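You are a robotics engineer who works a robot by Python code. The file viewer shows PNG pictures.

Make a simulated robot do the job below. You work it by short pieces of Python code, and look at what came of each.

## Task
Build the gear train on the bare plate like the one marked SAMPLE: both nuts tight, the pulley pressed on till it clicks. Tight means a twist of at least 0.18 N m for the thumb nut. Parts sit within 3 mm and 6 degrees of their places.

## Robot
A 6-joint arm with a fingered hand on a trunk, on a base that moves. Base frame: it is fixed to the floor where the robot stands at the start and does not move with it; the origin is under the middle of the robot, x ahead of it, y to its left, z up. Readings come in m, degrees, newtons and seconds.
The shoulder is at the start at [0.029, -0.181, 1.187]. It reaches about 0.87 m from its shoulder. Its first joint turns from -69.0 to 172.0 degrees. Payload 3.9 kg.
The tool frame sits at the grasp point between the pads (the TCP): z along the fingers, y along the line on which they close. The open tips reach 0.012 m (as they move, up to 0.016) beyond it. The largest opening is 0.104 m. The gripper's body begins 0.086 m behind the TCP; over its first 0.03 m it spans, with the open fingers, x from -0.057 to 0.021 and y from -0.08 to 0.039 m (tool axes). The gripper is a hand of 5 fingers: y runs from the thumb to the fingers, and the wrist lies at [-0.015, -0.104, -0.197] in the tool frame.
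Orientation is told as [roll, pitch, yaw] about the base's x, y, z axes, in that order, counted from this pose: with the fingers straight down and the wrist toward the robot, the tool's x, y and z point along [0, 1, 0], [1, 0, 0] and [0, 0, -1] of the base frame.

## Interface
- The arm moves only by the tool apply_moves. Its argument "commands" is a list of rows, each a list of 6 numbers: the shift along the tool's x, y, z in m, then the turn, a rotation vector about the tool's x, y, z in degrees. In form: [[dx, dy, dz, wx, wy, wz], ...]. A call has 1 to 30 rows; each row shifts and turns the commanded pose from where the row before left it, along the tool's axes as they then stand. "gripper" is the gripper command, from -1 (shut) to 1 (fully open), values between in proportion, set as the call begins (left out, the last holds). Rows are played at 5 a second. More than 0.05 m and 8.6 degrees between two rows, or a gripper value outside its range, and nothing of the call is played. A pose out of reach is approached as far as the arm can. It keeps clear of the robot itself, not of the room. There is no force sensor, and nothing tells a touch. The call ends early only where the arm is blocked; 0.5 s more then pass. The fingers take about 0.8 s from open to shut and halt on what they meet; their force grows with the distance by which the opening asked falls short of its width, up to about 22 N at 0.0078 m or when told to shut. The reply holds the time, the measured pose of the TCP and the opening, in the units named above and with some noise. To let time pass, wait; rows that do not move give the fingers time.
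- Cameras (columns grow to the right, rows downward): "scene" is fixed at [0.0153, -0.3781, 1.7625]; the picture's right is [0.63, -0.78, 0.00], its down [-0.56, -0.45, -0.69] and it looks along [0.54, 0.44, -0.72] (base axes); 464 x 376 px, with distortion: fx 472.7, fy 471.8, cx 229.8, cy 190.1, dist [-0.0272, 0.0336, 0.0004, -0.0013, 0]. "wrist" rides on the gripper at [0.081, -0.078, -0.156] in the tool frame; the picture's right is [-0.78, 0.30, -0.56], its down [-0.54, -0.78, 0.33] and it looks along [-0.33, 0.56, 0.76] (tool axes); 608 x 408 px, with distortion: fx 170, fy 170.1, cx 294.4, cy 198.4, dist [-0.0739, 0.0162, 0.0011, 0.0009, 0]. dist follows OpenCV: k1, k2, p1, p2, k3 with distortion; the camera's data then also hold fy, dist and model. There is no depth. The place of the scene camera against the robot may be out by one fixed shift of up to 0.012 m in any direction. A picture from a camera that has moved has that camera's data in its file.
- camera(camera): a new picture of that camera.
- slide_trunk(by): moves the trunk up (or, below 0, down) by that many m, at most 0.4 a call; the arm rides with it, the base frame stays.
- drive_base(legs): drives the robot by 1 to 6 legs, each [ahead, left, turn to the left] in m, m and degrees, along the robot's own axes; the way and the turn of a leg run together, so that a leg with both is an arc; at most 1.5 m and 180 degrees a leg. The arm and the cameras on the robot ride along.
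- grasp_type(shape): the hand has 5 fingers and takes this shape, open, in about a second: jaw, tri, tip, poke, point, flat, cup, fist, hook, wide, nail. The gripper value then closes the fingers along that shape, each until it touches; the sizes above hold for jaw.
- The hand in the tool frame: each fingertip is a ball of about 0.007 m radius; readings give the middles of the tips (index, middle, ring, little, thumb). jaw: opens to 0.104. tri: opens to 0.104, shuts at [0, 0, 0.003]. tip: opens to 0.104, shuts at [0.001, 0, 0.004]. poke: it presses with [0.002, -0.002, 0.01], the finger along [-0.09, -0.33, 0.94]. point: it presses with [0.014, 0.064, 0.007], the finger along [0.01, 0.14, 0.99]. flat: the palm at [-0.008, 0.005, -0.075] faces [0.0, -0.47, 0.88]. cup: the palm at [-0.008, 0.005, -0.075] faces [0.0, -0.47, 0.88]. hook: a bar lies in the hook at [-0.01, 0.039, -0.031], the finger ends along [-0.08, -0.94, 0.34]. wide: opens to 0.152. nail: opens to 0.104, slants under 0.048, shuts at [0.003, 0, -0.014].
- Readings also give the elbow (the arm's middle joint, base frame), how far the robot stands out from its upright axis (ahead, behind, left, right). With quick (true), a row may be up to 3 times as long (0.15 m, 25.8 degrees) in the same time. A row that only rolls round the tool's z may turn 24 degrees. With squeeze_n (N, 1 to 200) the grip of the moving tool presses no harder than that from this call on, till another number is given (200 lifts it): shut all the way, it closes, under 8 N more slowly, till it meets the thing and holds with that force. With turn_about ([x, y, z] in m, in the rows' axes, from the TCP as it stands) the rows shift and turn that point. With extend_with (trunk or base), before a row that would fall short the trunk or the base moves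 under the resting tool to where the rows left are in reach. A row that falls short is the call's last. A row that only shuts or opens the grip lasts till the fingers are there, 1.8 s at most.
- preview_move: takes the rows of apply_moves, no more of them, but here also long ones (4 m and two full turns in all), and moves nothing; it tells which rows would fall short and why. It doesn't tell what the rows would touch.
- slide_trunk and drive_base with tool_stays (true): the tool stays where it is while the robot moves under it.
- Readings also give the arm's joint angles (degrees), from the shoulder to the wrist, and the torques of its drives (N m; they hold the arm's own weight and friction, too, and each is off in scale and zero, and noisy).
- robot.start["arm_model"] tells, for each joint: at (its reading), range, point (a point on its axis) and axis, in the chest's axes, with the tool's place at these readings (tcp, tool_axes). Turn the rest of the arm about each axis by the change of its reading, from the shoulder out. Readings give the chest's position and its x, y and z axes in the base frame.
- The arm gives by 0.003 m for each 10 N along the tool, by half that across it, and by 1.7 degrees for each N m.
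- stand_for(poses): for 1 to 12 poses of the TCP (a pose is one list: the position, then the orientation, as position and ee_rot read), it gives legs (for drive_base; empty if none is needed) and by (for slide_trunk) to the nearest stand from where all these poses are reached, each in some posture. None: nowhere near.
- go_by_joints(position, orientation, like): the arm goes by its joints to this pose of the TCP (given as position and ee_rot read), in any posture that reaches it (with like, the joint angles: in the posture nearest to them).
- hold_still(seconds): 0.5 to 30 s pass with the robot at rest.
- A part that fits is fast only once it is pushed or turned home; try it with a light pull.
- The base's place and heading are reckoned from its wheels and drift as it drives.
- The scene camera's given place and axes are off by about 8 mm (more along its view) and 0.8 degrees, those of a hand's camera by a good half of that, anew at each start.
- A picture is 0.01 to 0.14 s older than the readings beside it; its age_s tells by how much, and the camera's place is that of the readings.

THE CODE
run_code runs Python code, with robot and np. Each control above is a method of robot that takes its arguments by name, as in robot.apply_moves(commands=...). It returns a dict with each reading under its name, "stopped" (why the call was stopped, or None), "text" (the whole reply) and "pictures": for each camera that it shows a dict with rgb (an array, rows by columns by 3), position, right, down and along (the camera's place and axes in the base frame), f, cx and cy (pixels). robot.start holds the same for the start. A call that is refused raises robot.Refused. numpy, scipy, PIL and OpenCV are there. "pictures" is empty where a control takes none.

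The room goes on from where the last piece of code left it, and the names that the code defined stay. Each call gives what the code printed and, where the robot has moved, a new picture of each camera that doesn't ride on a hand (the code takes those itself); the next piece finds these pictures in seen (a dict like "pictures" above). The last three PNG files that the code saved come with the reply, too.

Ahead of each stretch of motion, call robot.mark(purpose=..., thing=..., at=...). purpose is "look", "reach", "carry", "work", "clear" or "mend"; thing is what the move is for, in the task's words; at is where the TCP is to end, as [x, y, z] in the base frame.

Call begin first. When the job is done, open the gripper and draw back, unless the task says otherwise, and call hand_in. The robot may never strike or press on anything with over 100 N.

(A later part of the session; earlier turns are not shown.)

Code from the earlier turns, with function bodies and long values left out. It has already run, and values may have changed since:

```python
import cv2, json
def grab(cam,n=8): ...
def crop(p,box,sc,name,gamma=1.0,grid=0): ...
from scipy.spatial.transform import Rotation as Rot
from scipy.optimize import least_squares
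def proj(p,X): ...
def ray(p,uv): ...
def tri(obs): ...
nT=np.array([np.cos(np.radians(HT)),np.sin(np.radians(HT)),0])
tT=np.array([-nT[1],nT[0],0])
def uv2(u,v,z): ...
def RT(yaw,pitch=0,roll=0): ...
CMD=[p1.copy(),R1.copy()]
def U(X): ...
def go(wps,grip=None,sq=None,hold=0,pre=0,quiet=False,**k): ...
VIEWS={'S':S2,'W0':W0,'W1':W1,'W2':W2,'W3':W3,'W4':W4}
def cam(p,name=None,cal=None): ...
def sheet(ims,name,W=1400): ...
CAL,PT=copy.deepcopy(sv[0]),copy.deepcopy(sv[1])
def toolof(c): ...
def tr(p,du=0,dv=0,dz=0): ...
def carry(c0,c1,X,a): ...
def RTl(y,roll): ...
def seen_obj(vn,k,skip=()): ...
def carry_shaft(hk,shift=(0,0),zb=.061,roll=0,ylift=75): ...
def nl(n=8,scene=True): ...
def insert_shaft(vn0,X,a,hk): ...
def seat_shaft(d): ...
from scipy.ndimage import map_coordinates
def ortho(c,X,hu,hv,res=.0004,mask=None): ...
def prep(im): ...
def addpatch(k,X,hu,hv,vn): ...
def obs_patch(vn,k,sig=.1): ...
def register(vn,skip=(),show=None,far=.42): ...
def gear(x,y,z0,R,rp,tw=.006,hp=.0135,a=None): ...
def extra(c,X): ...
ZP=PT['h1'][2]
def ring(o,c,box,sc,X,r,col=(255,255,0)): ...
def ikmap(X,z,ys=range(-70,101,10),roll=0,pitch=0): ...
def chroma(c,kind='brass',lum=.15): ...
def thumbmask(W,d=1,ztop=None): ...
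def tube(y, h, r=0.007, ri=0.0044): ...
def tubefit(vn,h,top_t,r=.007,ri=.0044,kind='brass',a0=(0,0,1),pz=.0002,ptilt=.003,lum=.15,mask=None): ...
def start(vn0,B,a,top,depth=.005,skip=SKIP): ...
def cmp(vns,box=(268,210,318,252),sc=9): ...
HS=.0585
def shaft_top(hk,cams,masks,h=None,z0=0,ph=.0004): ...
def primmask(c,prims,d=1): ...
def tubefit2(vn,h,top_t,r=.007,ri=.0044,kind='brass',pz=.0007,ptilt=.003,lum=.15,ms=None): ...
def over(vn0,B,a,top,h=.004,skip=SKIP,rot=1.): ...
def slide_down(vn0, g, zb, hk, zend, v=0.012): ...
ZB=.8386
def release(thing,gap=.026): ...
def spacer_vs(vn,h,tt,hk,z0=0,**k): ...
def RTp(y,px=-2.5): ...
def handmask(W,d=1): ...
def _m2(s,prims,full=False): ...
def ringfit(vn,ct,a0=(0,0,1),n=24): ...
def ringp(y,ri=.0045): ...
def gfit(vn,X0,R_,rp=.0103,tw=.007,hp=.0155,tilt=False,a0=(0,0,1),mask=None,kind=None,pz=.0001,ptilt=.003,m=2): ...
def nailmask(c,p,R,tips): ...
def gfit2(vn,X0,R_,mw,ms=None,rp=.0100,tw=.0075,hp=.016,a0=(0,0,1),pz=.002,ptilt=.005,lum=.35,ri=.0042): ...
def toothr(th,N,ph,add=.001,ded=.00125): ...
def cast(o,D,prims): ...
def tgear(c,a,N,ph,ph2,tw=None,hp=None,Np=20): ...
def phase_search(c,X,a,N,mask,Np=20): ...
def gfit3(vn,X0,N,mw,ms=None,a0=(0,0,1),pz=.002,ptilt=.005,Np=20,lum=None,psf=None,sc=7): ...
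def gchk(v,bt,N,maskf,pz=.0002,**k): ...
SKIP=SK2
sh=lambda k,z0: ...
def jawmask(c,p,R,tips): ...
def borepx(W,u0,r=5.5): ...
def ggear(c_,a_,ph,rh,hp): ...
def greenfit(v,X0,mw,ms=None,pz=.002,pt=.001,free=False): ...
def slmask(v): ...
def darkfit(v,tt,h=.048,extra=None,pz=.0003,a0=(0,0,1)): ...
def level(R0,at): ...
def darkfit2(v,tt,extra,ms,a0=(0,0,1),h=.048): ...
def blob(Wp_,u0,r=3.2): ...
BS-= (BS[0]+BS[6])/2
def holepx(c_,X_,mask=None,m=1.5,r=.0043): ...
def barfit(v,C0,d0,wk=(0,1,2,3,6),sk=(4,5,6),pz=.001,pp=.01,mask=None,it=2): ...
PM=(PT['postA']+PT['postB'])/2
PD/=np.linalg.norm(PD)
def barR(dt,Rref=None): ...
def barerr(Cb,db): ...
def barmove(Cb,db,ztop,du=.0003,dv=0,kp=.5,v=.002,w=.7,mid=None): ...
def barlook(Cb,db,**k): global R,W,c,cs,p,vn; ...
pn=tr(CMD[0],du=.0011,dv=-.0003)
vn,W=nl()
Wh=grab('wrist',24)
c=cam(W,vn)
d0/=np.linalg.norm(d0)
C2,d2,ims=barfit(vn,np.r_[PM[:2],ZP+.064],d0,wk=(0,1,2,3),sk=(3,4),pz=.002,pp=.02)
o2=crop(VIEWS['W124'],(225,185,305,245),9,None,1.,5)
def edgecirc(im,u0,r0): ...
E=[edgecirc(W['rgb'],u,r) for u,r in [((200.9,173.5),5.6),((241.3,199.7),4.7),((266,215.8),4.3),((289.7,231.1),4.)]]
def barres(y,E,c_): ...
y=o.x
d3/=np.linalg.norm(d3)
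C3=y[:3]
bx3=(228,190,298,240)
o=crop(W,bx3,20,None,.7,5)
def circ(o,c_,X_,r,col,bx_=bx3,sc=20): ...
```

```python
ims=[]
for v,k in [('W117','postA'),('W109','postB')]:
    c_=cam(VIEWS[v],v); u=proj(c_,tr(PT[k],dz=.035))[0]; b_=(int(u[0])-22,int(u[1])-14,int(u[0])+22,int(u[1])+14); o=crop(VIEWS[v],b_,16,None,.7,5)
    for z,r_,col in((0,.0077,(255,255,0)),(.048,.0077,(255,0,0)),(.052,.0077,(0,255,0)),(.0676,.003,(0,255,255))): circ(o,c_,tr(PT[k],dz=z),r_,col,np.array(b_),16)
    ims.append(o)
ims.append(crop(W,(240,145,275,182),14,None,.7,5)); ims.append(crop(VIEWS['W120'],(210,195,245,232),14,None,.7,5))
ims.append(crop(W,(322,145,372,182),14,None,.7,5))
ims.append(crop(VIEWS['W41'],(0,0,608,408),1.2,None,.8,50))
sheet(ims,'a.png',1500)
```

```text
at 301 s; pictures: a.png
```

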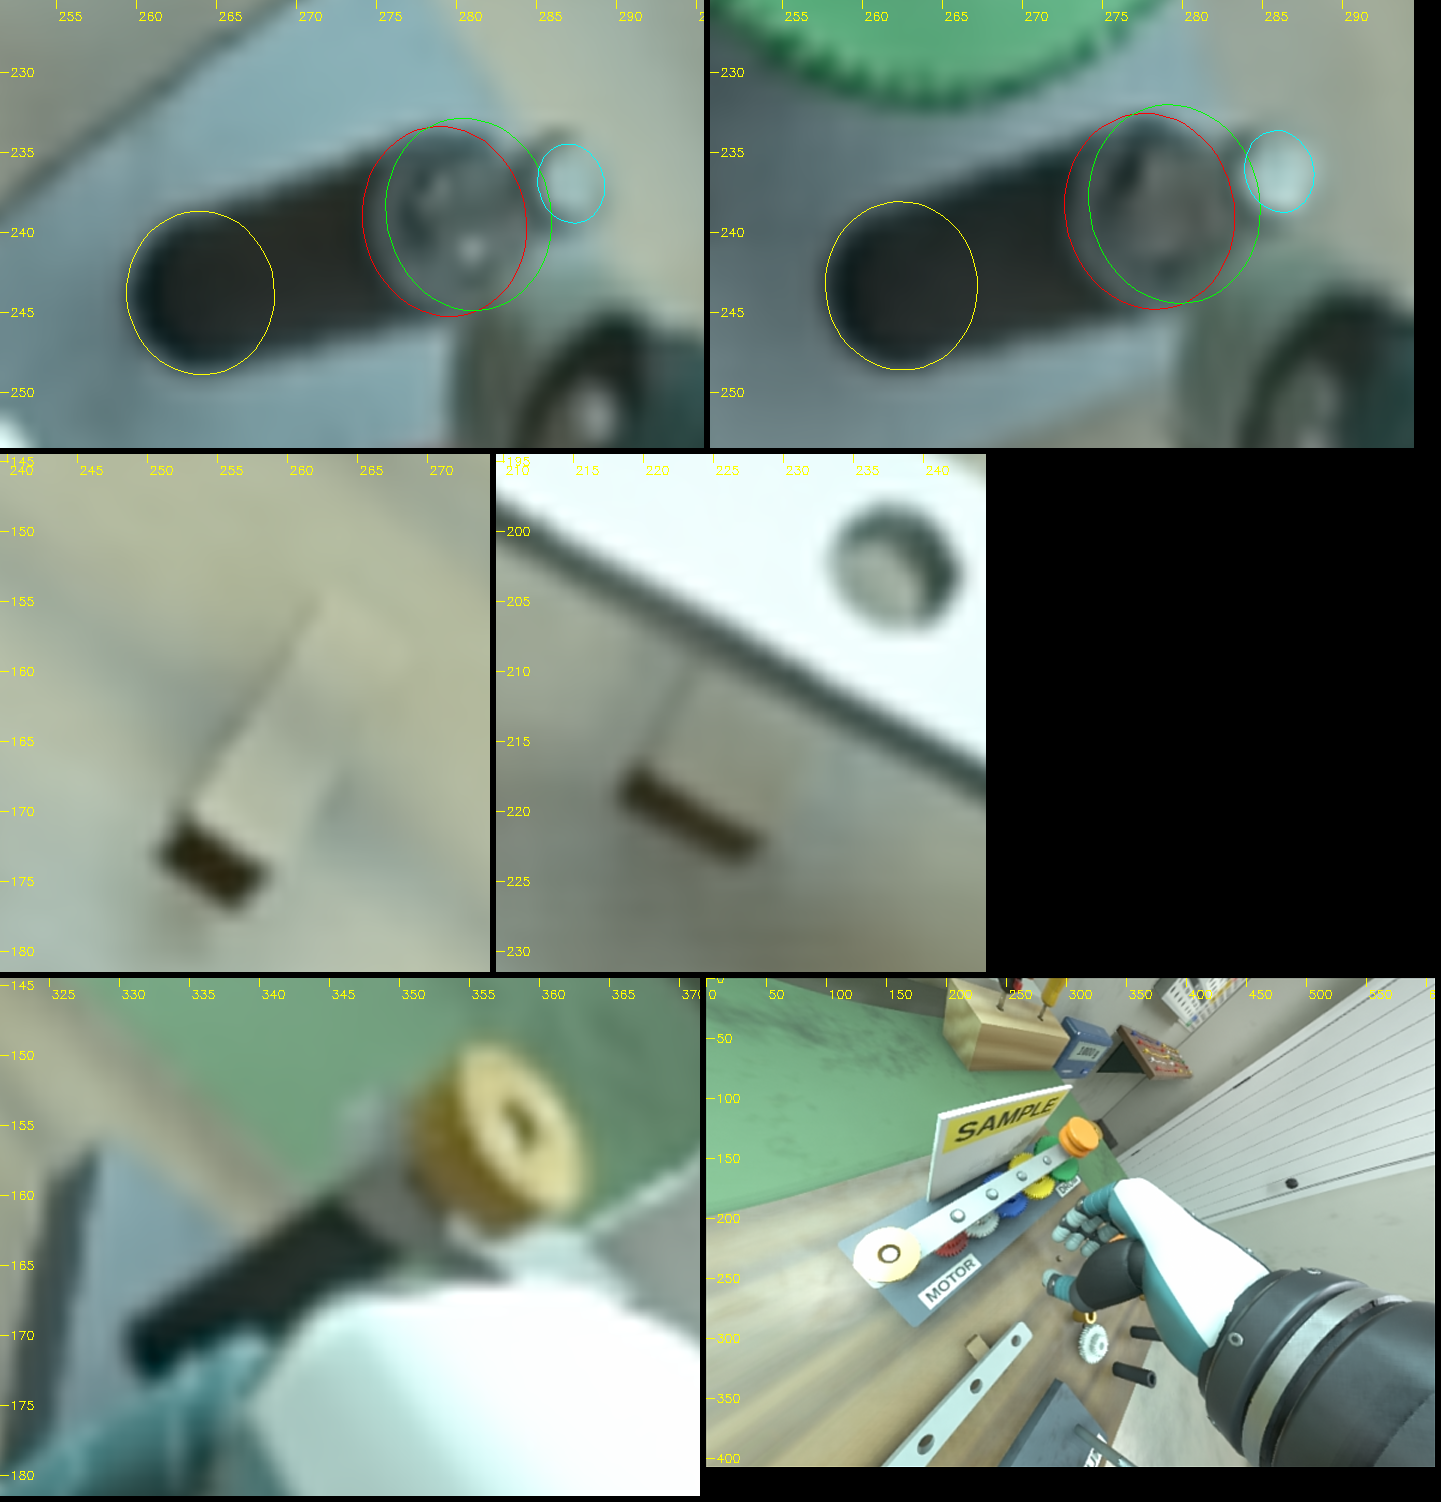

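```python
c20=cam(VIEWS['W120'],'W120')
for name,ua,ub in [('top-left',(252.6,170.0),(219.6,216.3)),('top-right',(259.2,174.0),(228.8,221.6)),('foot-left',(250.6,173.3),(217.9,219.2)),('foot-right',(256.6,177.3),(227.2,224.2))]:
    X_,r_=tri([(c,np.array(ua)),(c20,np.array(ub))]); print(name,U(X_),round((X_[2]-ZB)*1e3,1),np.round(r_,1).tolist())
ims=[crop(VIEWS['W41'],(110,100,350,300),5,None,.9,20)]
for v in ['W102','W109','W117']:
    c_=cam(VIEWS[v],v); u=proj(c_,uv2(.745,.19,.90))[0]; print(v,u)
ims.append(crop(VIEWS['W3'],(0,0,608,408),1.,None,.8,50))
sheet(ims,'a.png',1900)
```

```text
top-left [0.6293 0.3507 0.846 ] 7.4 [[0.0, 0.0], [-0.0, -0.0]]
top-right [0.6283 0.3392 0.8482] 9.6 [[-0.1, -0.1], [0.1, 0.1]]
foot-left [0.6283 0.3501 0.8368] -1.8 [[0.0, 0.0], [-0.0, -0.0]]
foot-right [0.6284 0.3384 0.8367] -1.9 [[0.1, 0.1], [-0.2, -0.1]]
W102 [351.9088 190.8785]
W109 [358.5038 199.6189]
W117 [394.4362 258.8114]
at 301 s; pictures: a.png
```

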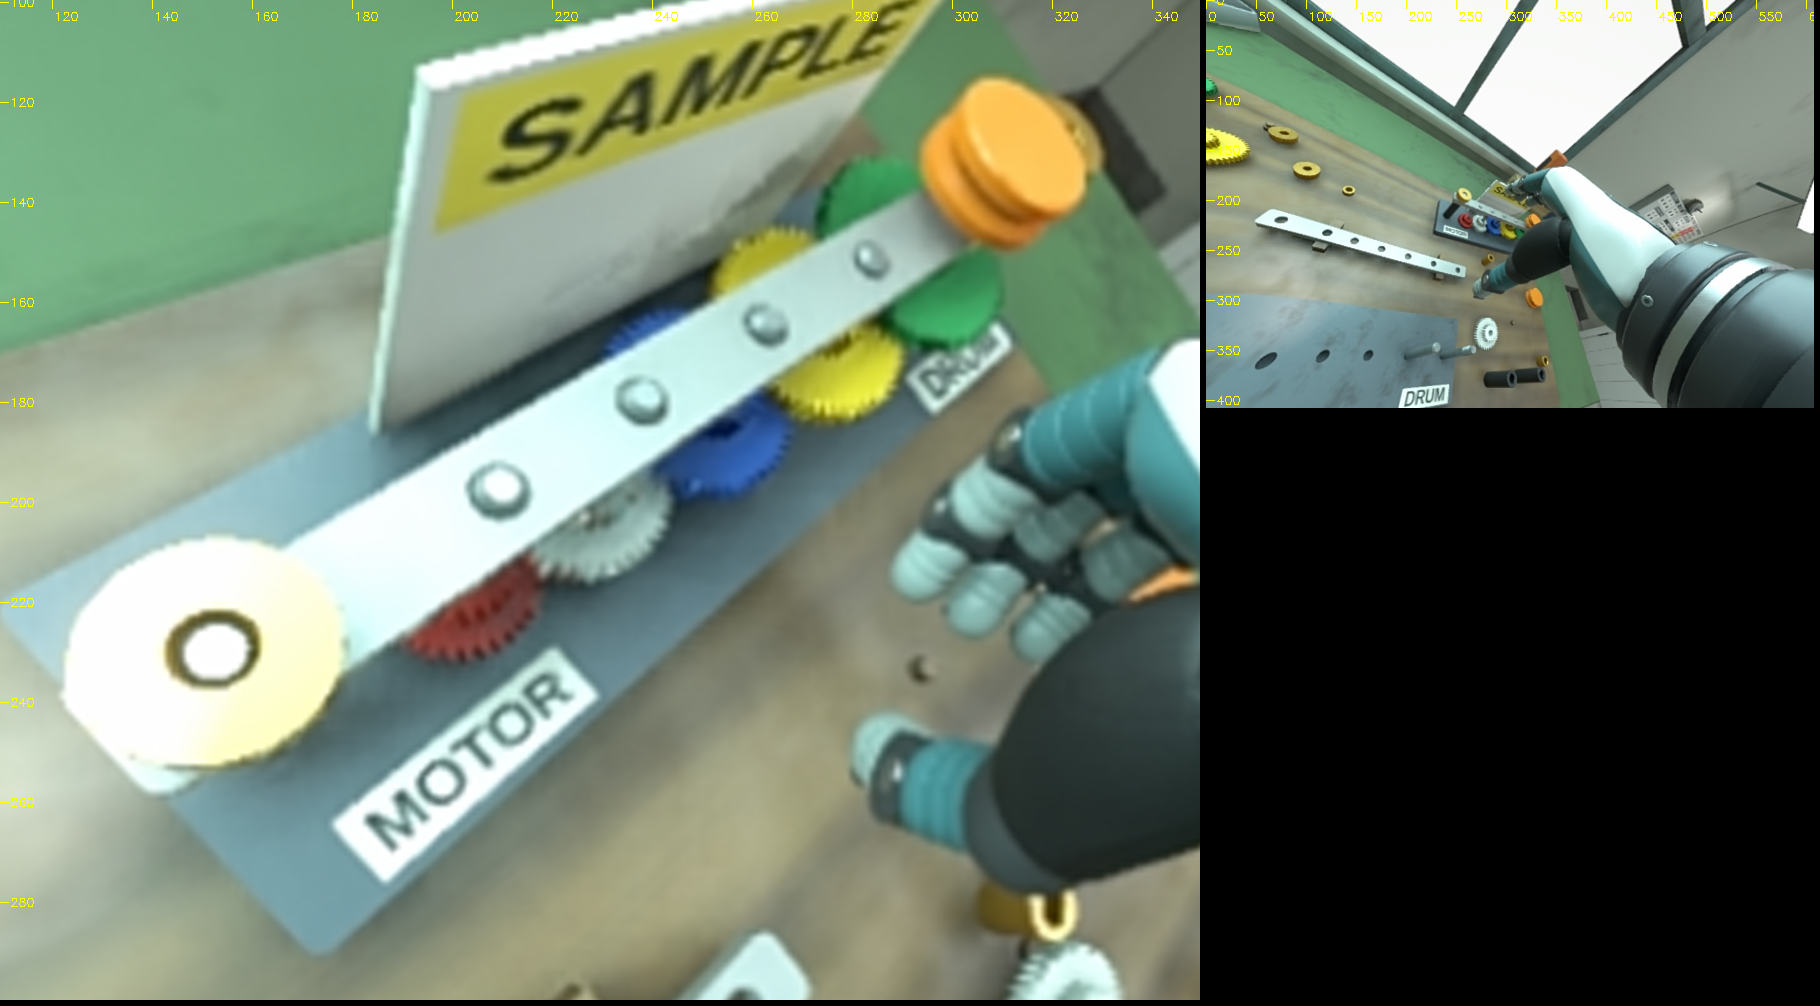

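```python
robot.mark(purpose='work',thing='bridge bar',at=np.r_[PM[:2],ZP+.058].tolist())
Wp=W; cp=c
go([(tr(CMD[0],du=-.0024,dv=.0002,dz=.001),CMD[1],.001)])
vn,W=nl(16); c=register(vn,skip=SKIP); p,R=toolof(c); cs=cam(W['S']); print(W['tq'])
def barpose(C0,d0):
    E=[edgecirc(W['rgb'],proj(c,C0+BS[i]*d0)[0],r) for i,r in enumerate((5.5,4.7,4.3,4.))]
    o=least_squares(barres,[*C0,U(d0)[0],d0[2],.0044],args=(E,c),loss='soft_l1',x_scale=[1e-3]*3+[1e-2]*2+[1e-3]); y=o.x; d=tT+y[3]*nT+[0,0,y[4]]; d/=np.linalg.norm(d)
    print('dir',U(d),[(k,(U(y[:3]+BS[i]*d-PT[k])*1e3).round(1).tolist()) for i,k in((0,'postA'),(2,'h2'),(6,'postB'))]); return y[:3],d
C3,d3=carry(cp,c,C3,d3); C3,d3=barpose(C3,d3); C3,d3=barpose(C3,d3)
def barshow():
    o=crop(W,bx3,14,None,.7,5)
    for i,k,off in[(1,'h1',(0,0)),(2,'h2',(1.9,0)),(3,'h3',(.0,0))]:
        circ(o,c,C3+BS[i]*d3,.0044,(255,255,0),sc=14); circ(o,c,tr(PT[k],du=off[0]/1e3,dv=off[1]/1e3,dz=HS),.0026,(0,255,0),sc=14); circ(o,c,tr(PT[k],du=off[0]/2.2e3,dz=.015+.008*(i-1)),.0035,(0,255,0),sc=14)
    sheet([crop(W,(160,140,400,320),4,None,.7,20),crop(W['S'],(195,160,295,280),6,None,.7,10),o],'a.png',1700)
barshow()
```

```text
t 301.4 uvz [0.5397 0.2846 0.9153] rpy [0.7, -0.6, -22.7] err mm [ 2.1 -0.5  2.8] deg [-0.05 -0.61  0.17] gap 0.0138 q [-11.3, 37.0, 0.0, 115.7, 24.1, -63.8, 21.8] 
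W126 tips [[8.2, 10.8, 3.2], [-9.0, 11.8, 2.0], [-0.7, -17.2, 3.3]]
W126 n 4 rms 0.04 [] true tool [0.5398 0.2844 0.9166] vs cam [-0.2  0.4  0.1] vs reading [ 0.1 -0.2  1.3] vs cmd [ 2.2 -0.7  4.1]
[2.33, 7.33, 1.72, 3.75, -0.68, 0.01, -0.15]
dir [0.0009 0.9973 0.0728] [('postA', [-1.1, -1.0, 72.5]), ('h2', [-0.5, -0.9, 67.4]), ('postB', [0.3, -0.1, 56.8])]
dir [0.0005 0.9973 0.0732] [('postA', [-1.1, -1.0, 72.5]), ('h2', [-0.5, -0.9, 67.4]), ('postB', [0.3, -0.1, 56.8])]
at 301 s; pictures: scene, a.png
```

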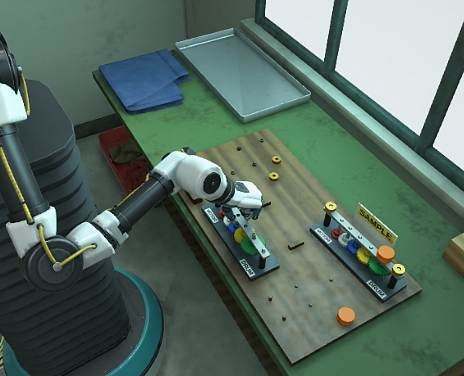

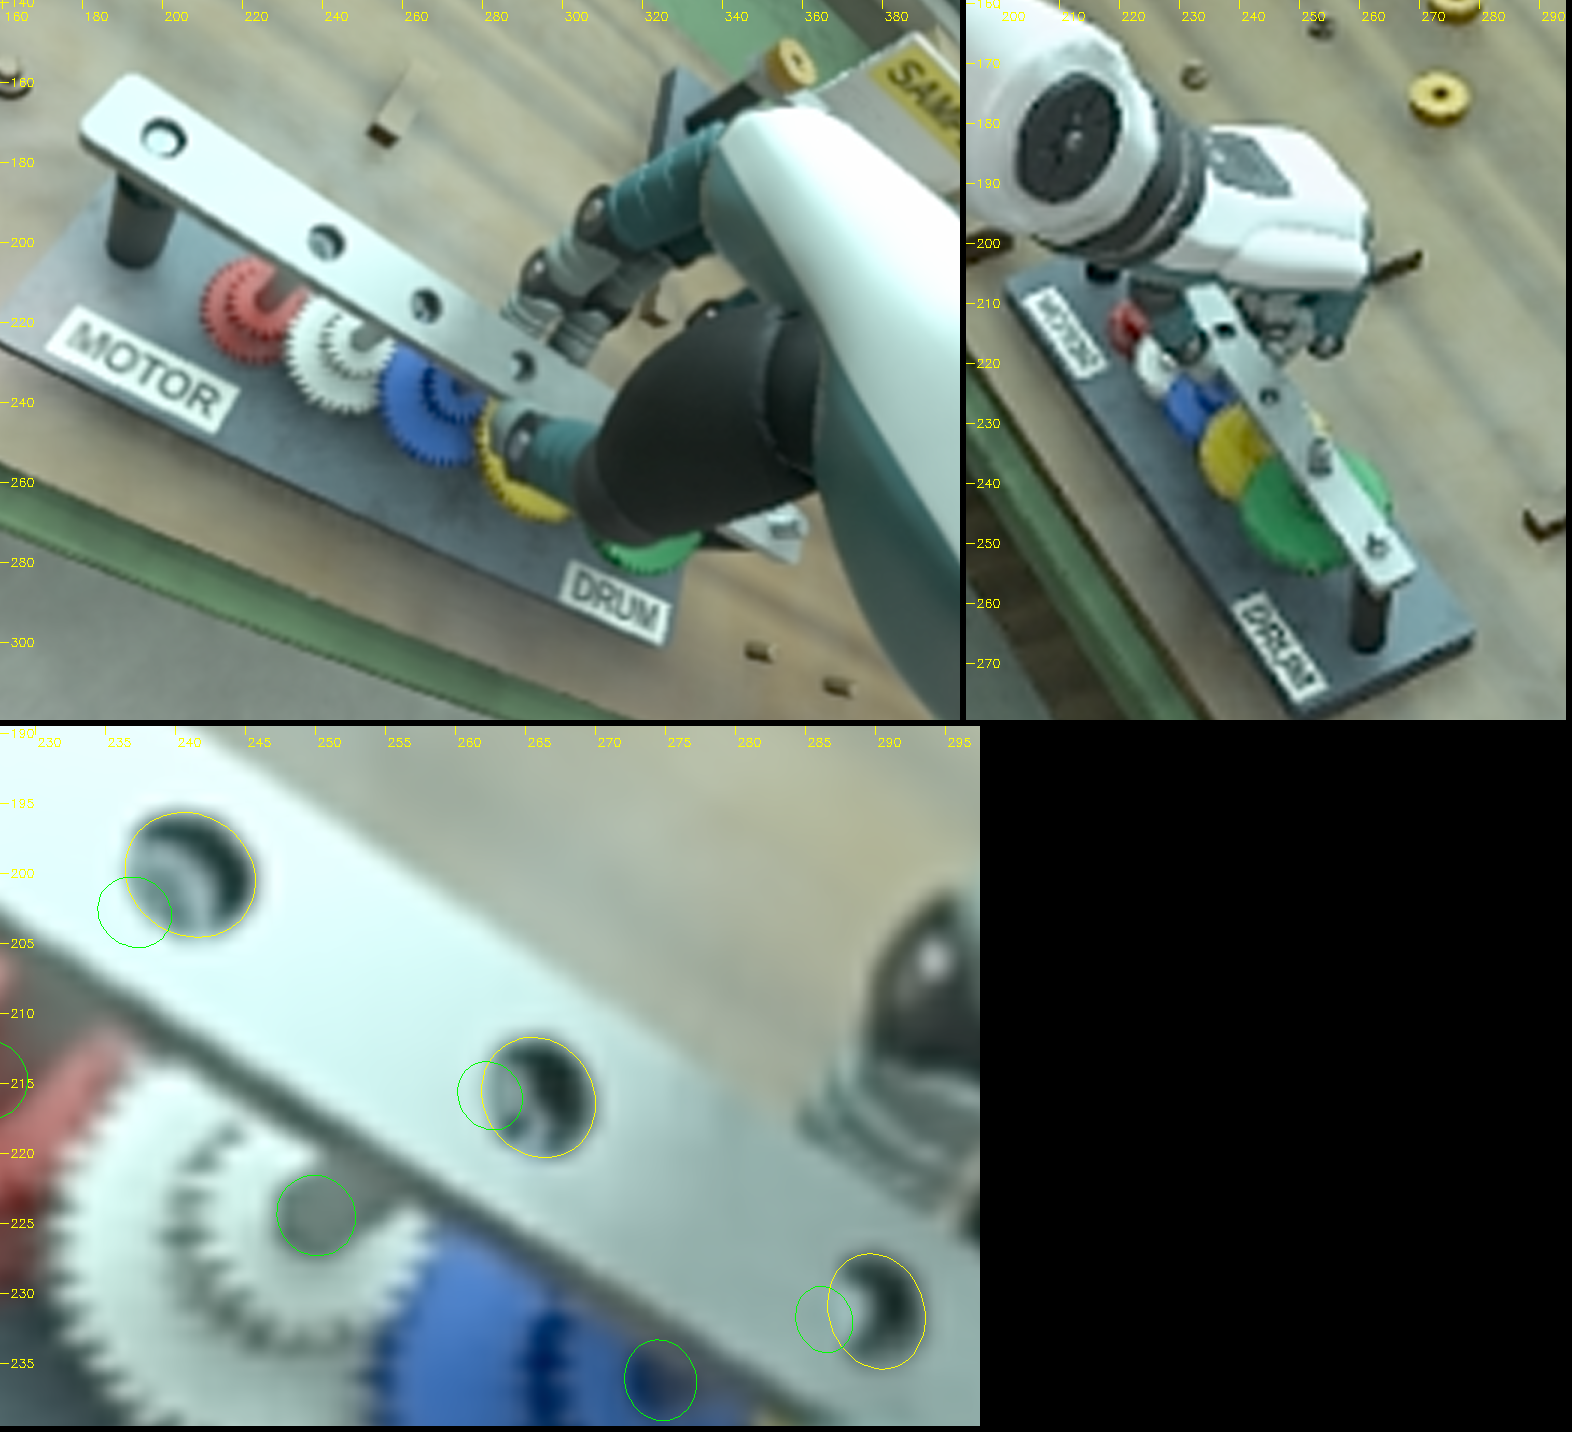

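```python
o=[]
for v in ['W124','W125','W126']:
    c_=cam(VIEWS[v],v); im,_=ortho(c_,np.r_[PT['h2'][:2],ZP+.0588],.014,.042,res=.00007); im=(255*(np.clip(im,0,255)/255)**.8).astype(np.uint8).copy()
    for k in ['h1','h2','h3']:
        d=U(PT[k]-PT['h2']); cv2.circle(im,(int(round((.042-d[1])/.00007)),int(round((.014-d[0])/.00007))),37,(255,0,0),1)
    o.append(im)
sheet(o,'a.png',1300)
sheet([crop(VIEWS[v],(200,170,270,225),7,None,.8,10) for v in ['W119','W120','W126']],'b.png',1600)
```

```text
at 301 s; pictures: a.png, b.png
```

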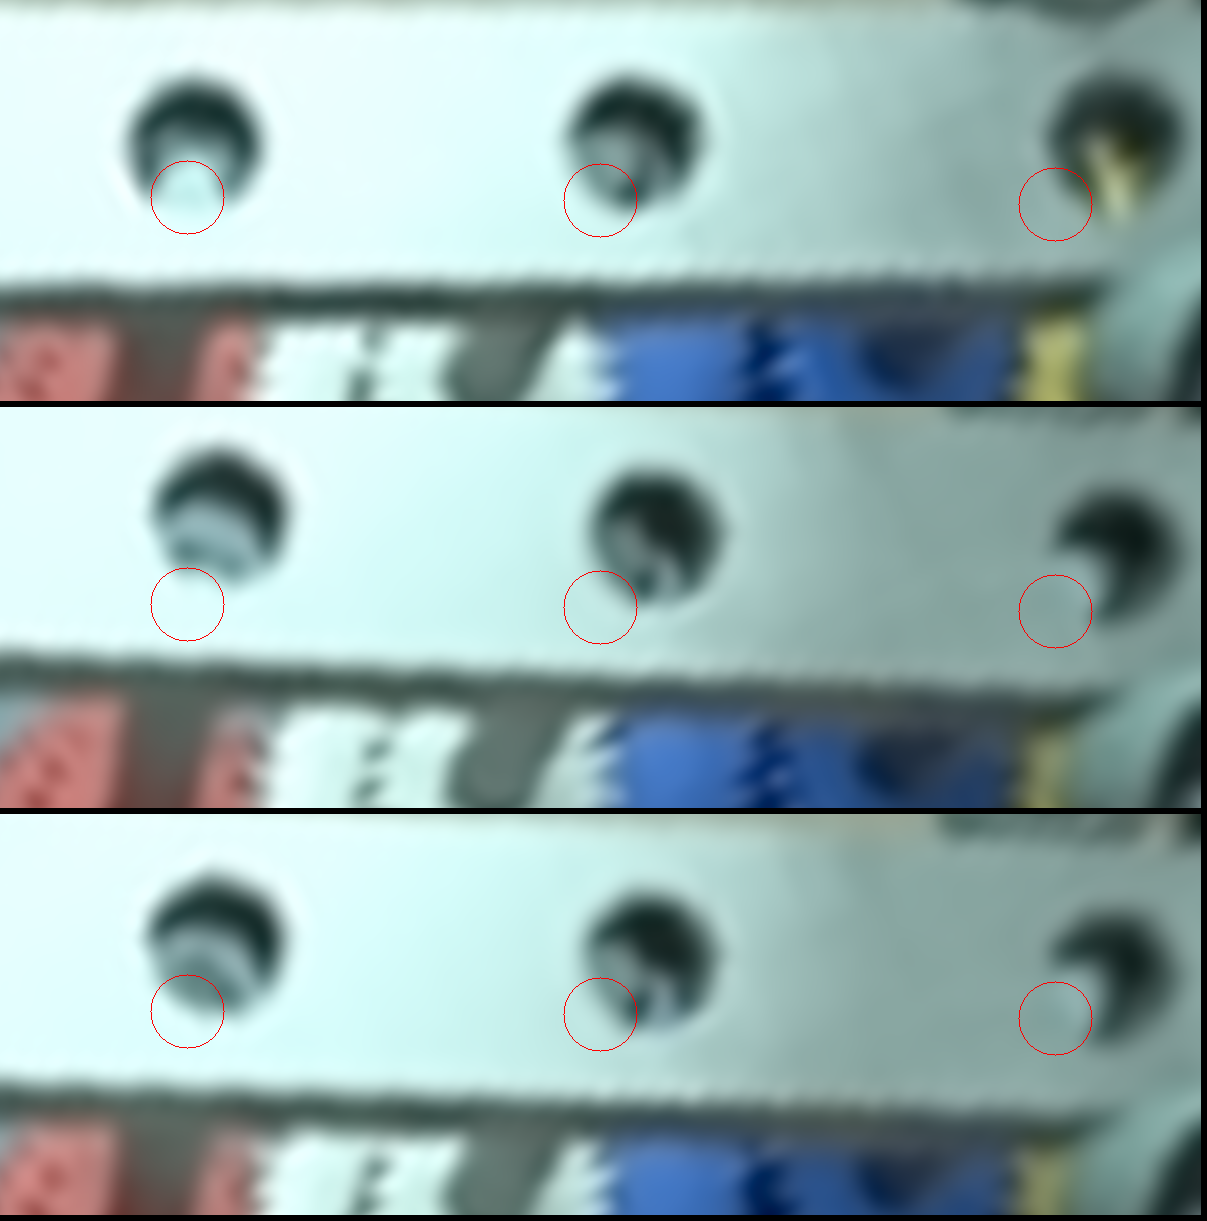

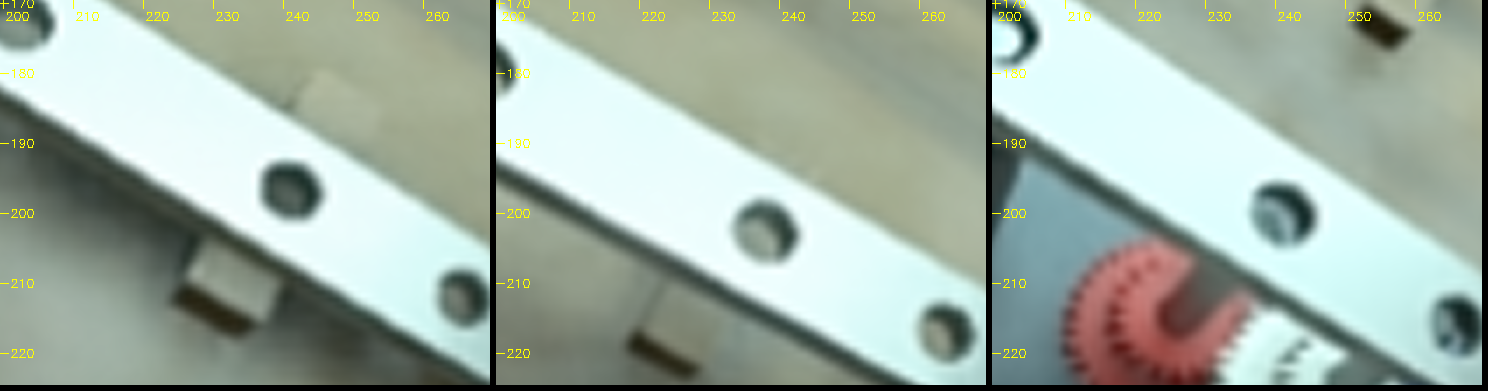

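```python
Rr=Rot.from_rotvec(np.radians(2.5)*PD).as_matrix()@Rot.from_rotvec(np.cross(d3,np.r_[d3[:2],0]/np.linalg.norm(d3[:2]))).as_matrix()
EF=tr([0,0,0],.0006,-.0005,.0005)
def handfor(du,dv,z,Rr): return tr(np.r_[PM[:2],ZP+z],du=du,dv=dv)+Rr@(p-C3)-EF
Rn=Rr@CMD[1]; p0=tr(CMD[0],du=.0008,dz=.0030); p1=handfor(-.0006,-.0003,.0686,Rr); p2=handfor(.0011,-.0003,.0686,Rr)
print((U(p0-CMD[0])*1e3).round(1),(U(p1-CMD[0])*1e3).round(1),(U(p2-CMD[0])*1e3).round(1),U(Rot.from_matrix(Rr).as_rotvec(degrees=True)))
cp=c; go([(p0,CMD[1],.002),(p1,Rn,.002),(p2,Rn,.001)],w=1.2,hold=1)
vn,W=nl(16); c=register(vn,skip=SKIP); p,R=toolof(c); cs=cam(W['S']); print(W['tq'])
C3,d3=carry(cp,c,C3,d3); print('pred'); barerr(C3,d3); C3,d3=barpose(C3,d3); C3,d3=barpose(C3,d3); barshow()
```

```text
[0.8 0.  3. ] [ 1.4 -0.   7.4] [ 3.1 -0.   7.4] [-4.1722  2.501   0.0914]
t 303.7 uvz [0.5404 0.2845 0.9199] rpy [-3.3, 2.4, -23.1] err mm [-0.3 -0.6  0.1] deg [ 0.16 -0.06 -0.23] gap 0.0129 q [-7.2, 32.3, 0.0, 115.6, 19.5, -72.4, 17.6] 
W127 tips [[8.2, 10.8, 3.2], [-9.4, 11.7, 4.2], [-0.7, -17.2, 3.3]]
W127 n 4 rms 0.04 [] true tool [0.5408 0.2848 0.9205] vs cam [ 0.6 -0.3  0.8] vs reading [0.4 0.3 0.6] vs cmd [ 0.1 -0.3  0.7]
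[5.42, 7.59, 1.92, 6.52, -1.45, 1.27, 0.07]
pred
postA [ 0.68 -0.23 69.18]  drum [ 0.29 -0.42 68.55]  postB [ 0.52  0.06 68.41]  
dir [0.0057 1.     0.0029] [('postA', [0.4, -0.2, 68.4]), ('h2', [0.7, -0.3, 68.2]), ('postB', [0.8, 0.1, 67.8])]
dir [0.0046 1.     0.0071] [('postA', [0.4, -0.2, 68.3]), ('h2', [0.7, -0.4, 67.8]), ('postB', [1.0, 0.1, 66.7])]
at 304 s; pictures: scene, a.png
```

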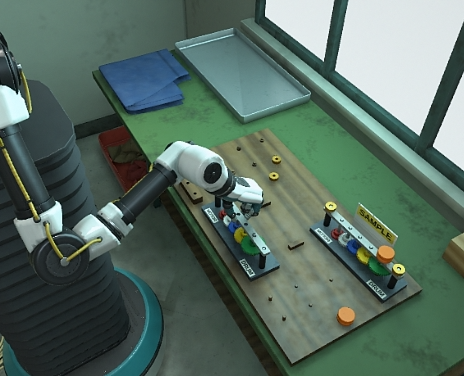

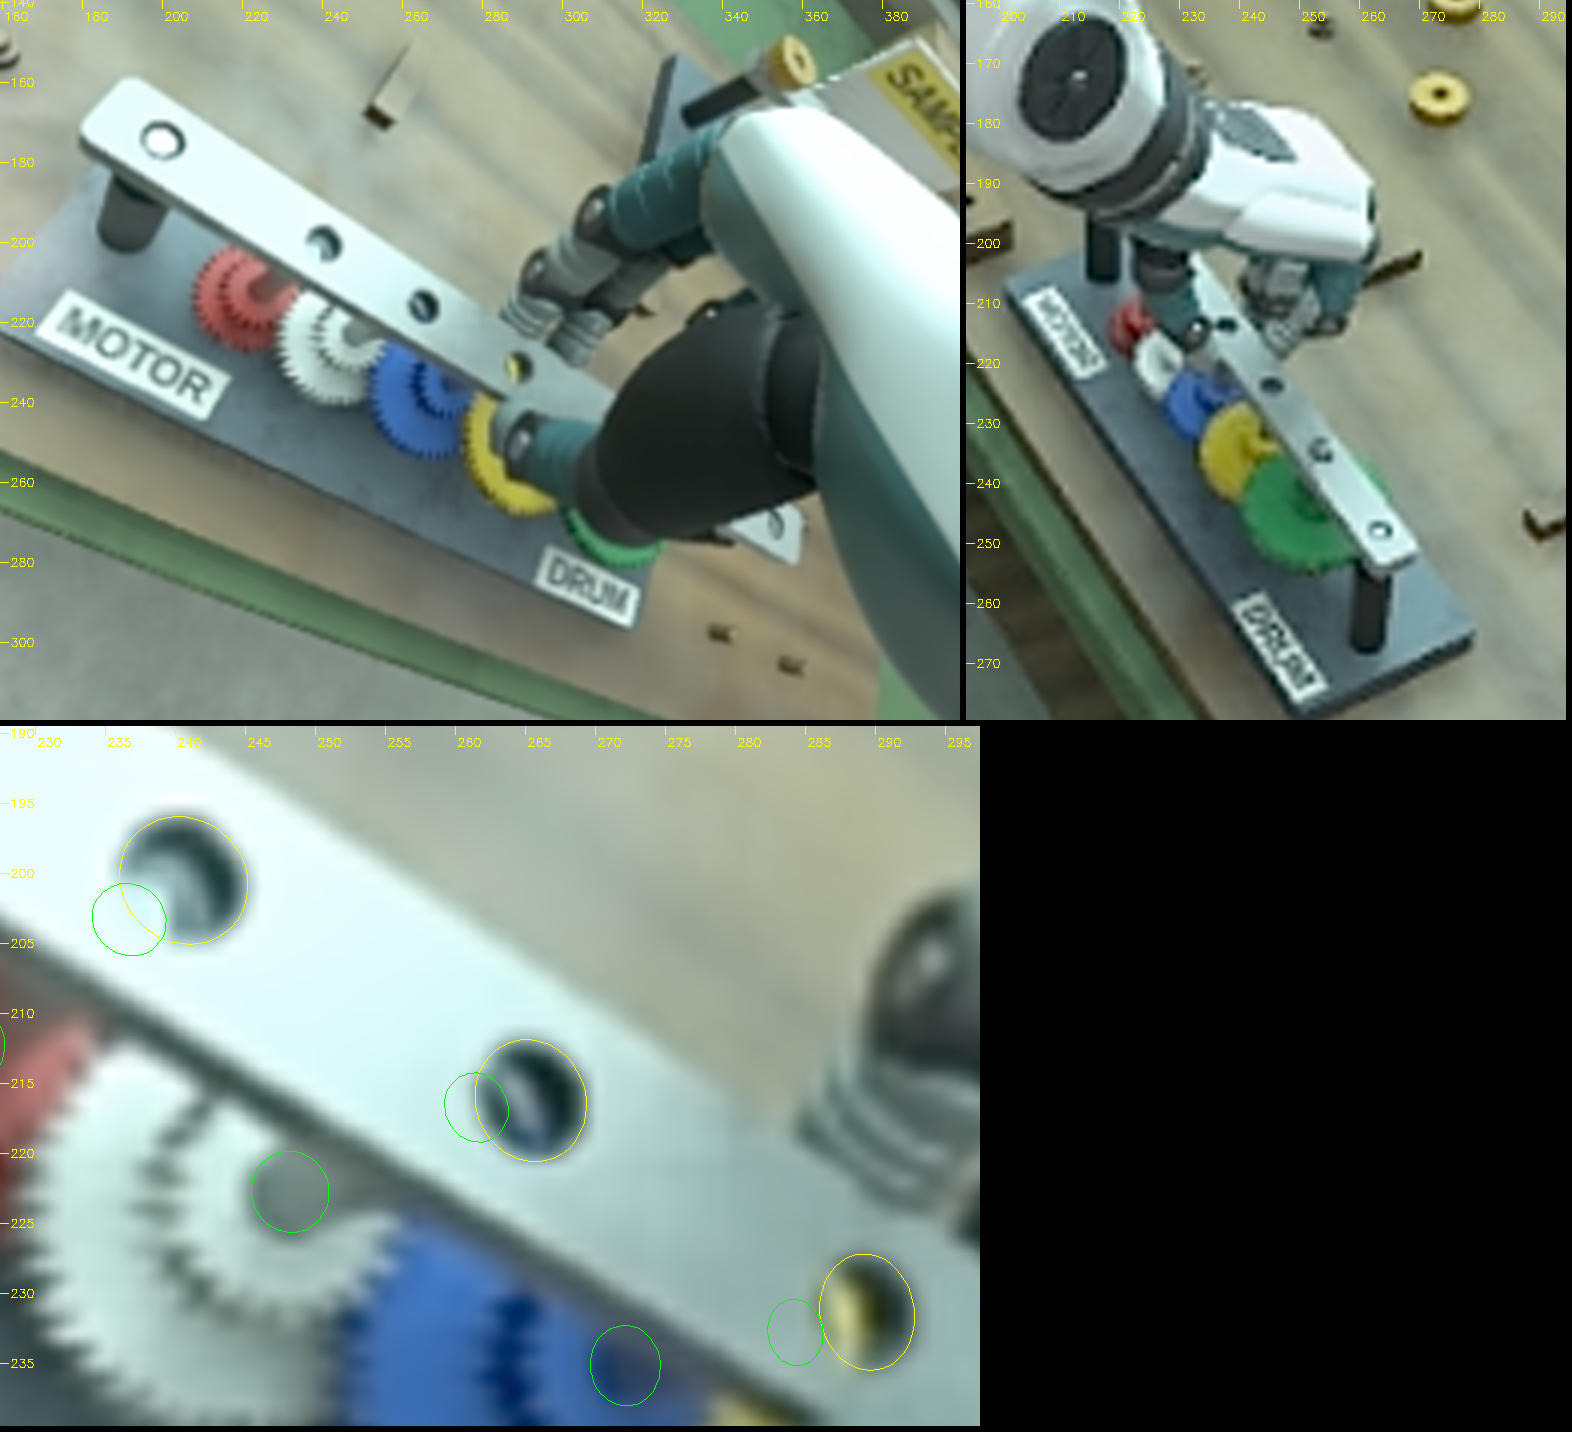

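```python
cp=c; go([(tr(CMD[0],du=.0004,dz=-.0045),CMD[1],.0015)])
vn,W=nl(12); c=register(vn,skip=SKIP); p,R=toolof(c); cs=cam(W['S']); print(W['tq'])
C3,d3=carry(cp,c,C3,d3); print('pred'); barerr(C3,d3); barshow()
```

```text
t 304.8 uvz [0.5408 0.2845 0.9179] rpy [-3.2, 2.4, -23.1] err mm [-0.3 -0.5  2.6] deg [ 0.26 -0.06 -0.24] gap 0.0122 q [-7.2, 31.8, 0.0, 115.0, 19.2, -71.8, 17.2] 
W128 tips [[9.2, 10.5, 4.5], [-9.4, 11.7, 4.2], [-0.1, -17.2, 3.1]]
W128 n 4 rms 0.05 [] true tool [0.5407 0.2851 0.9165] vs cam [-0.2  0.4  0.7] vs reading [-0.   0.6 -1.4] vs cmd [-0.3  0.   1.2]
[5.74, 7.52, 1.88, 5.84, -1.58, 1.44, -0.02]
pred
postA [ 0.36  0.12 64.41]  drum [ 0.63 -0.06 62.98]  postB [ 1.01  0.42 62.65]
at 305 s; pictures: scene, a.png
```

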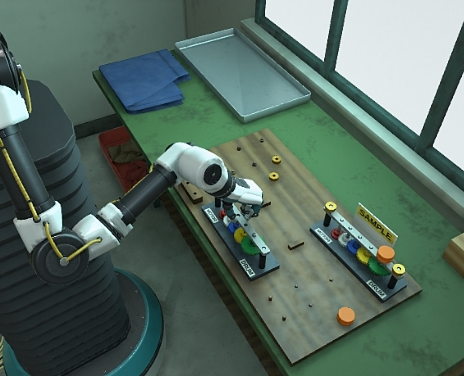

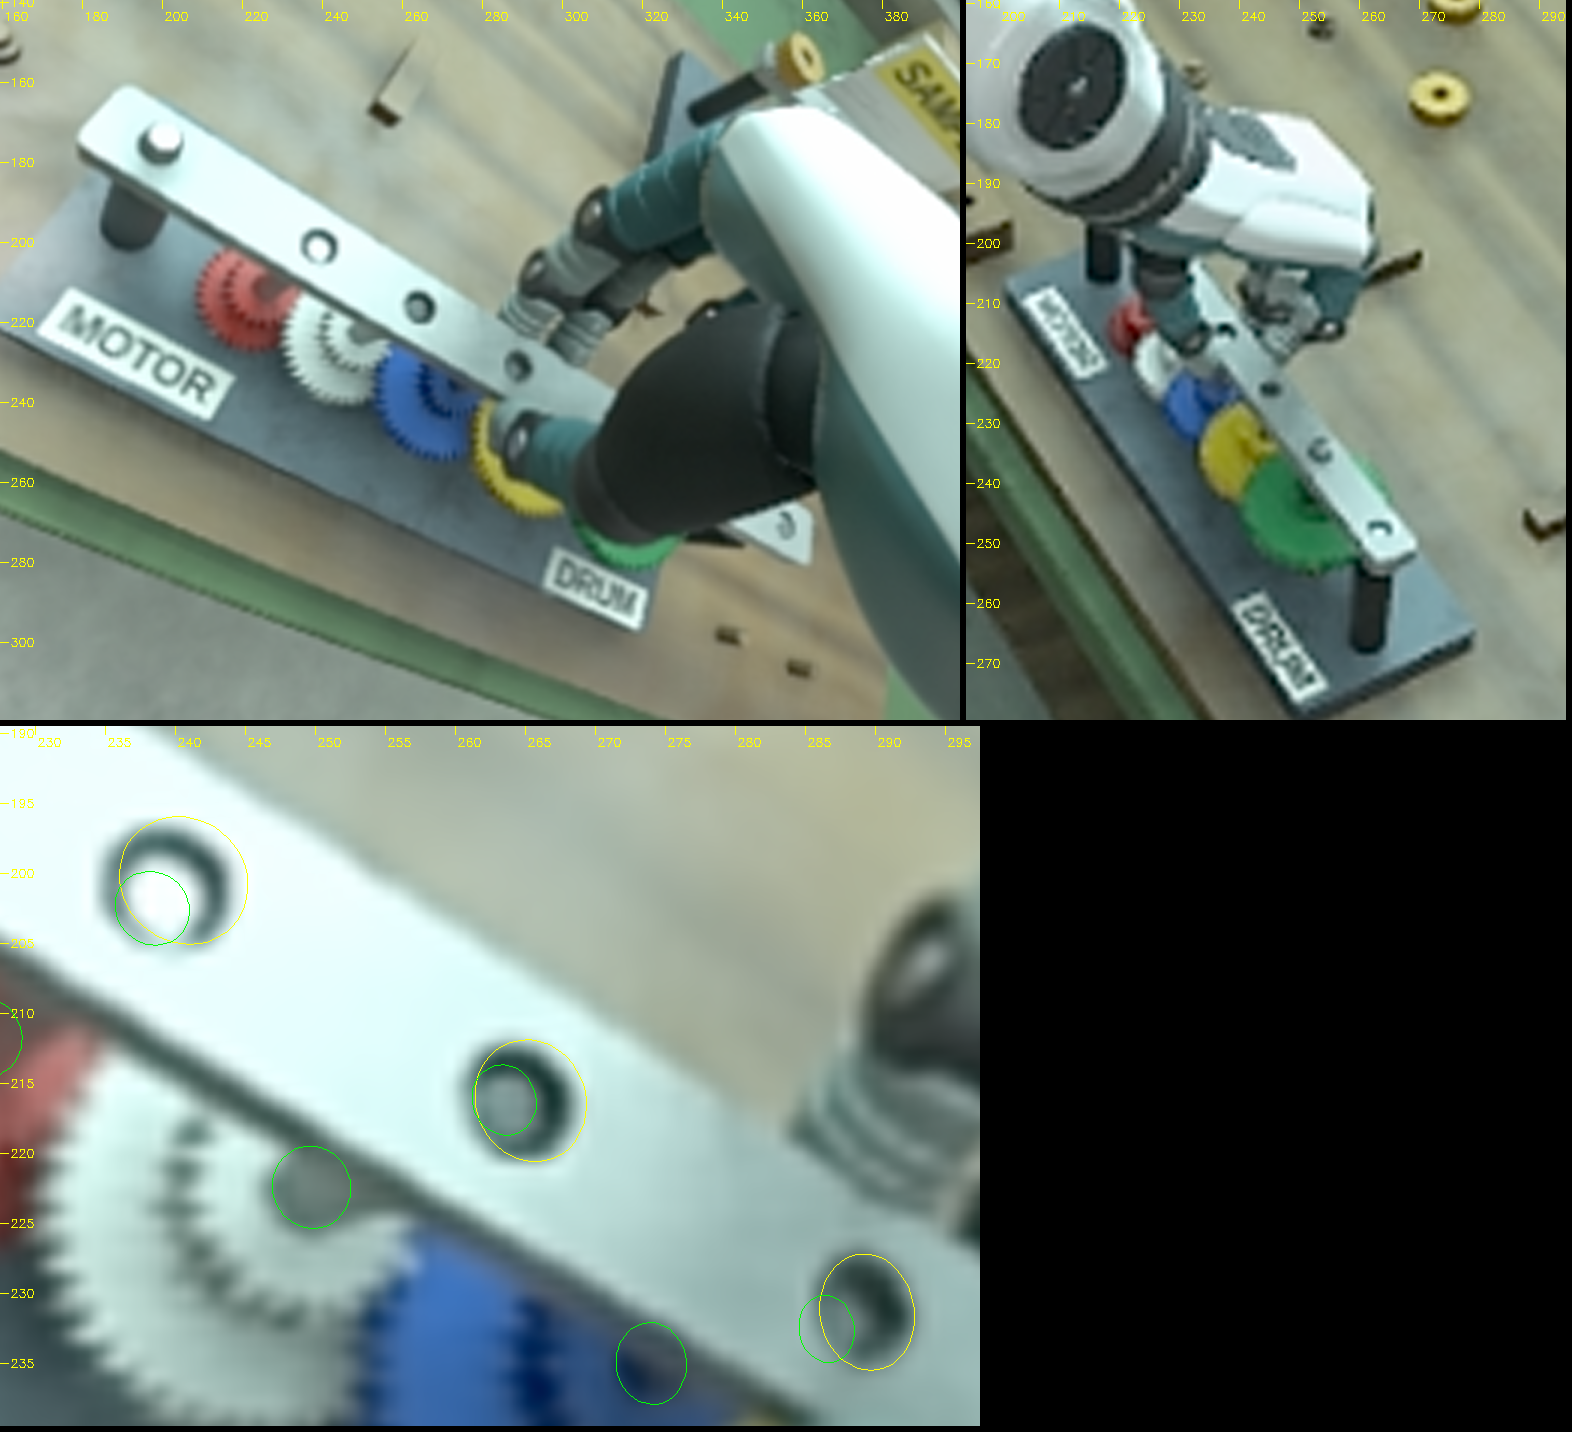

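```python
cp=c; Rn=Rot.from_rotvec(np.radians(1.2)*nT).as_matrix()@CMD[1]
go([(tr(CMD[0],du=-.001,dv=-.0003,dz=-.001),CMD[1],.001),(tr(CMD[0],du=-.001,dv=-.0003,dz=-.008),Rn,.002)])
vn,W=nl(12); c=register(vn,skip=SKIP); p,R=toolof(c); cs=cam(W['S']); print(W['tq'])
C3,d3=carry(cp,c,C3,d3); print('pred'); barerr(C3,d3); barshow()
```

```text
t 306.3 uvz [0.5404 0.2851 0.9084] rpy [-2.5, 2.4, -23.1] err mm [0.4 0.4 1.1] deg [-0.24 -0.07 -0.27] gap 0.0122 q [-7.5, 31.8, 0.0, 113.9, 19.9, -70.5, 17.0] 
W129 tips [[9.2, 10.5, 4.5], [-9.4, 11.7, 4.2], [-0.1, -17.2, 3.1]]
W129 n 4 rms 0.03 [] true tool [0.5406 0.2849 0.9095] vs cam [ 0.7 -0.3  0.3] vs reading [ 0.2 -0.3  1.1] vs cmd [0.6 0.1 2.1]
[4.4, 8.01, 1.71, 4.92, -1.05, 0.98, 0.04]
pred
postA [ 0.23 -0.12 58.65]  drum [ 0.52 -0.27 55.14]  postB [ 0.91  0.21 54.33]
at 306 s; pictures: scene, a.png
```

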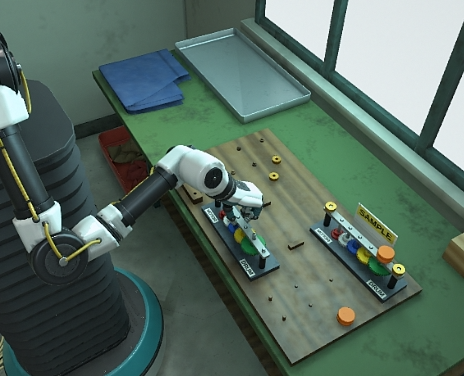

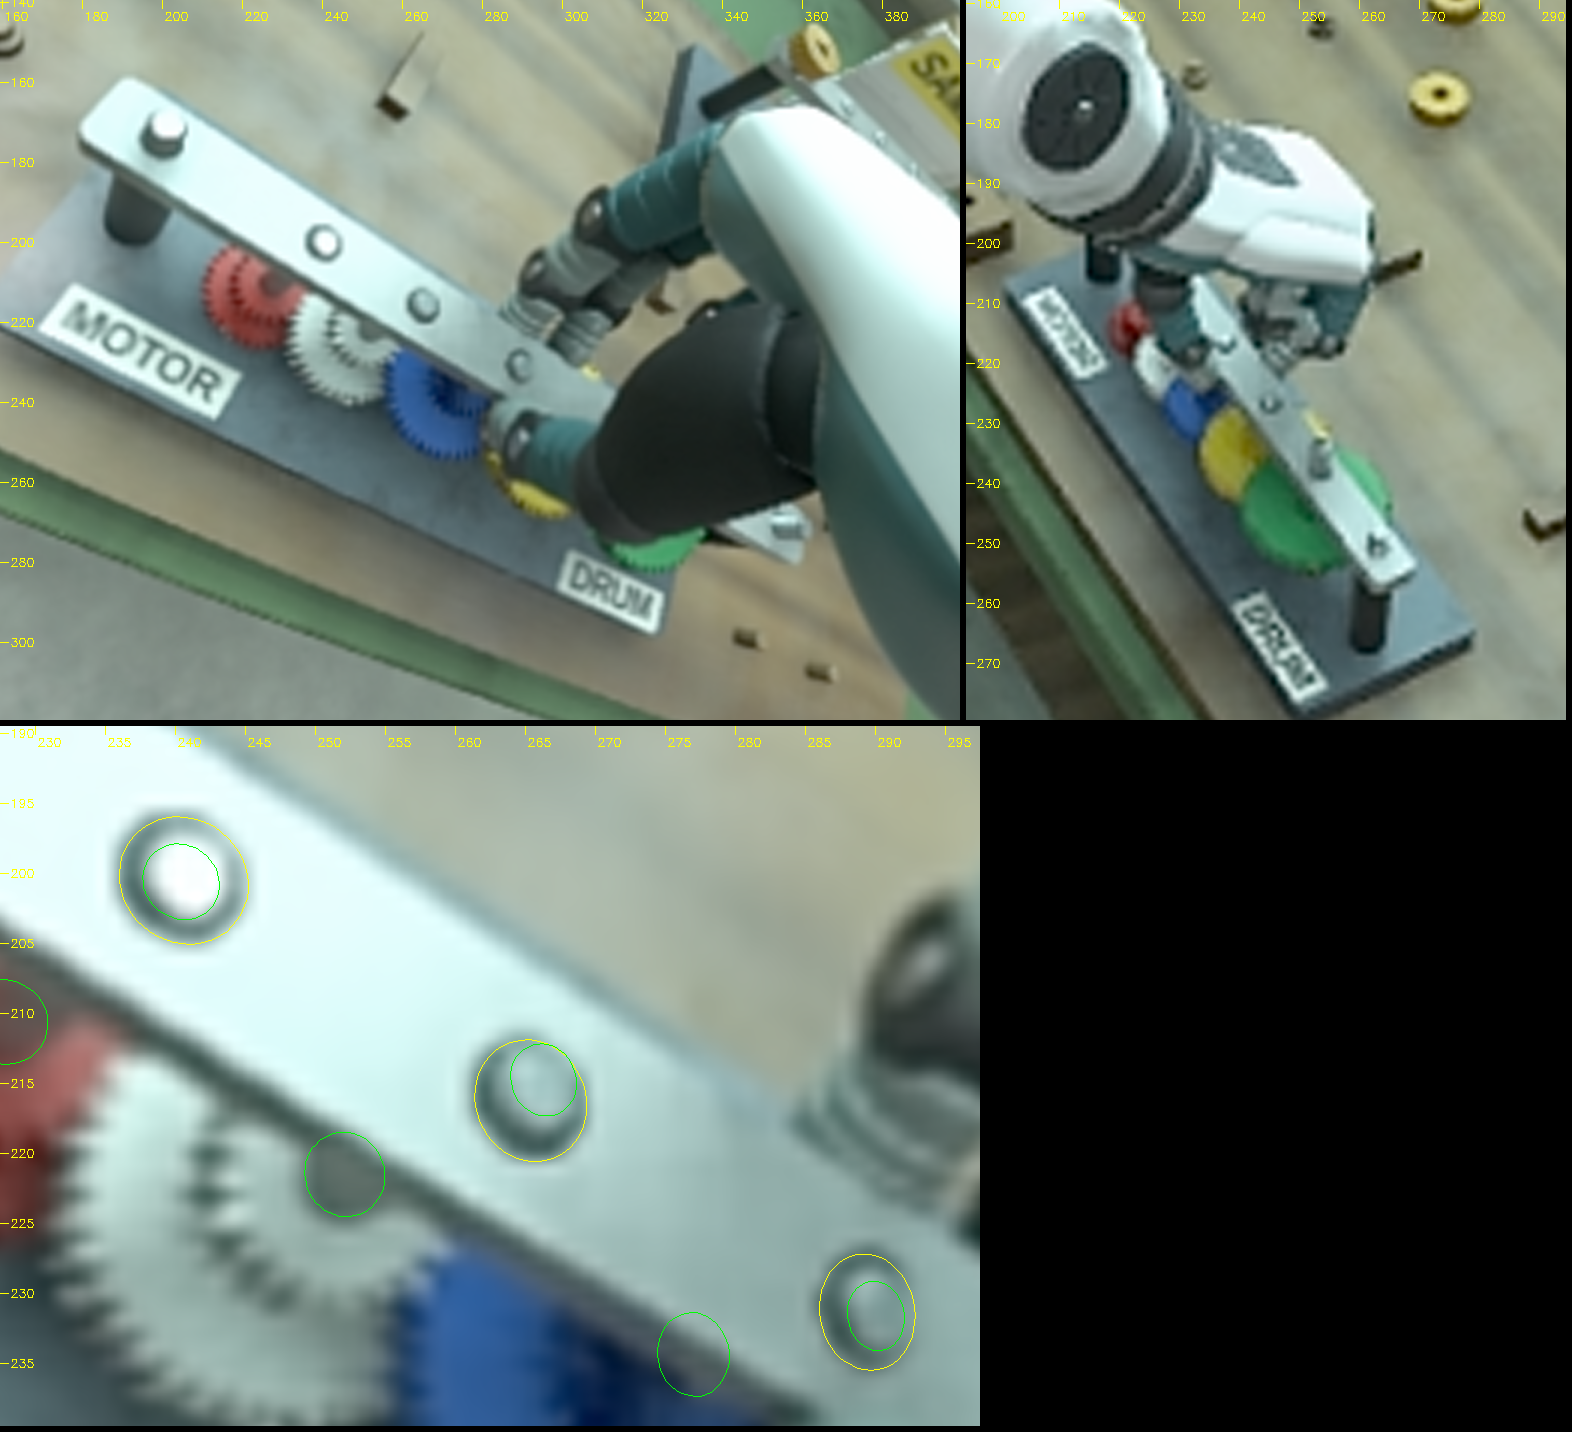

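```python
release('bridge bar',.040)
go([(tr(CMD[0],dz=.008),CMD[1],.006),(tr(CMD[0],du=.004,dv=.004,dz=.036),RT(0),.018)],quiet=True)
vn,W=nl(12); c=register(vn,skip=SKIP); p,R=toolof(c); cs=cam(W['S'])
sheet([crop(W,(160,150,400,330),4,None,.7,20),crop(W['S'],(195,160,295,280),6,None,.7,10)],'a.png',1700)
```

```text
W130 tips [[9.0, 26.8, 3.9], [-8.8, 27.1, 4.2], [-0.3, -28.1, 3.2]]
W130 n 4 rms 0.05 [] true tool [0.545  0.2884 0.943 ] vs cam [-0.6 -0.5  0.6] vs reading [-0.4 -0.4  0. ] vs cmd [ 1.  -0.4 -0.3]
at 309 s; pictures: scene, a.png
```

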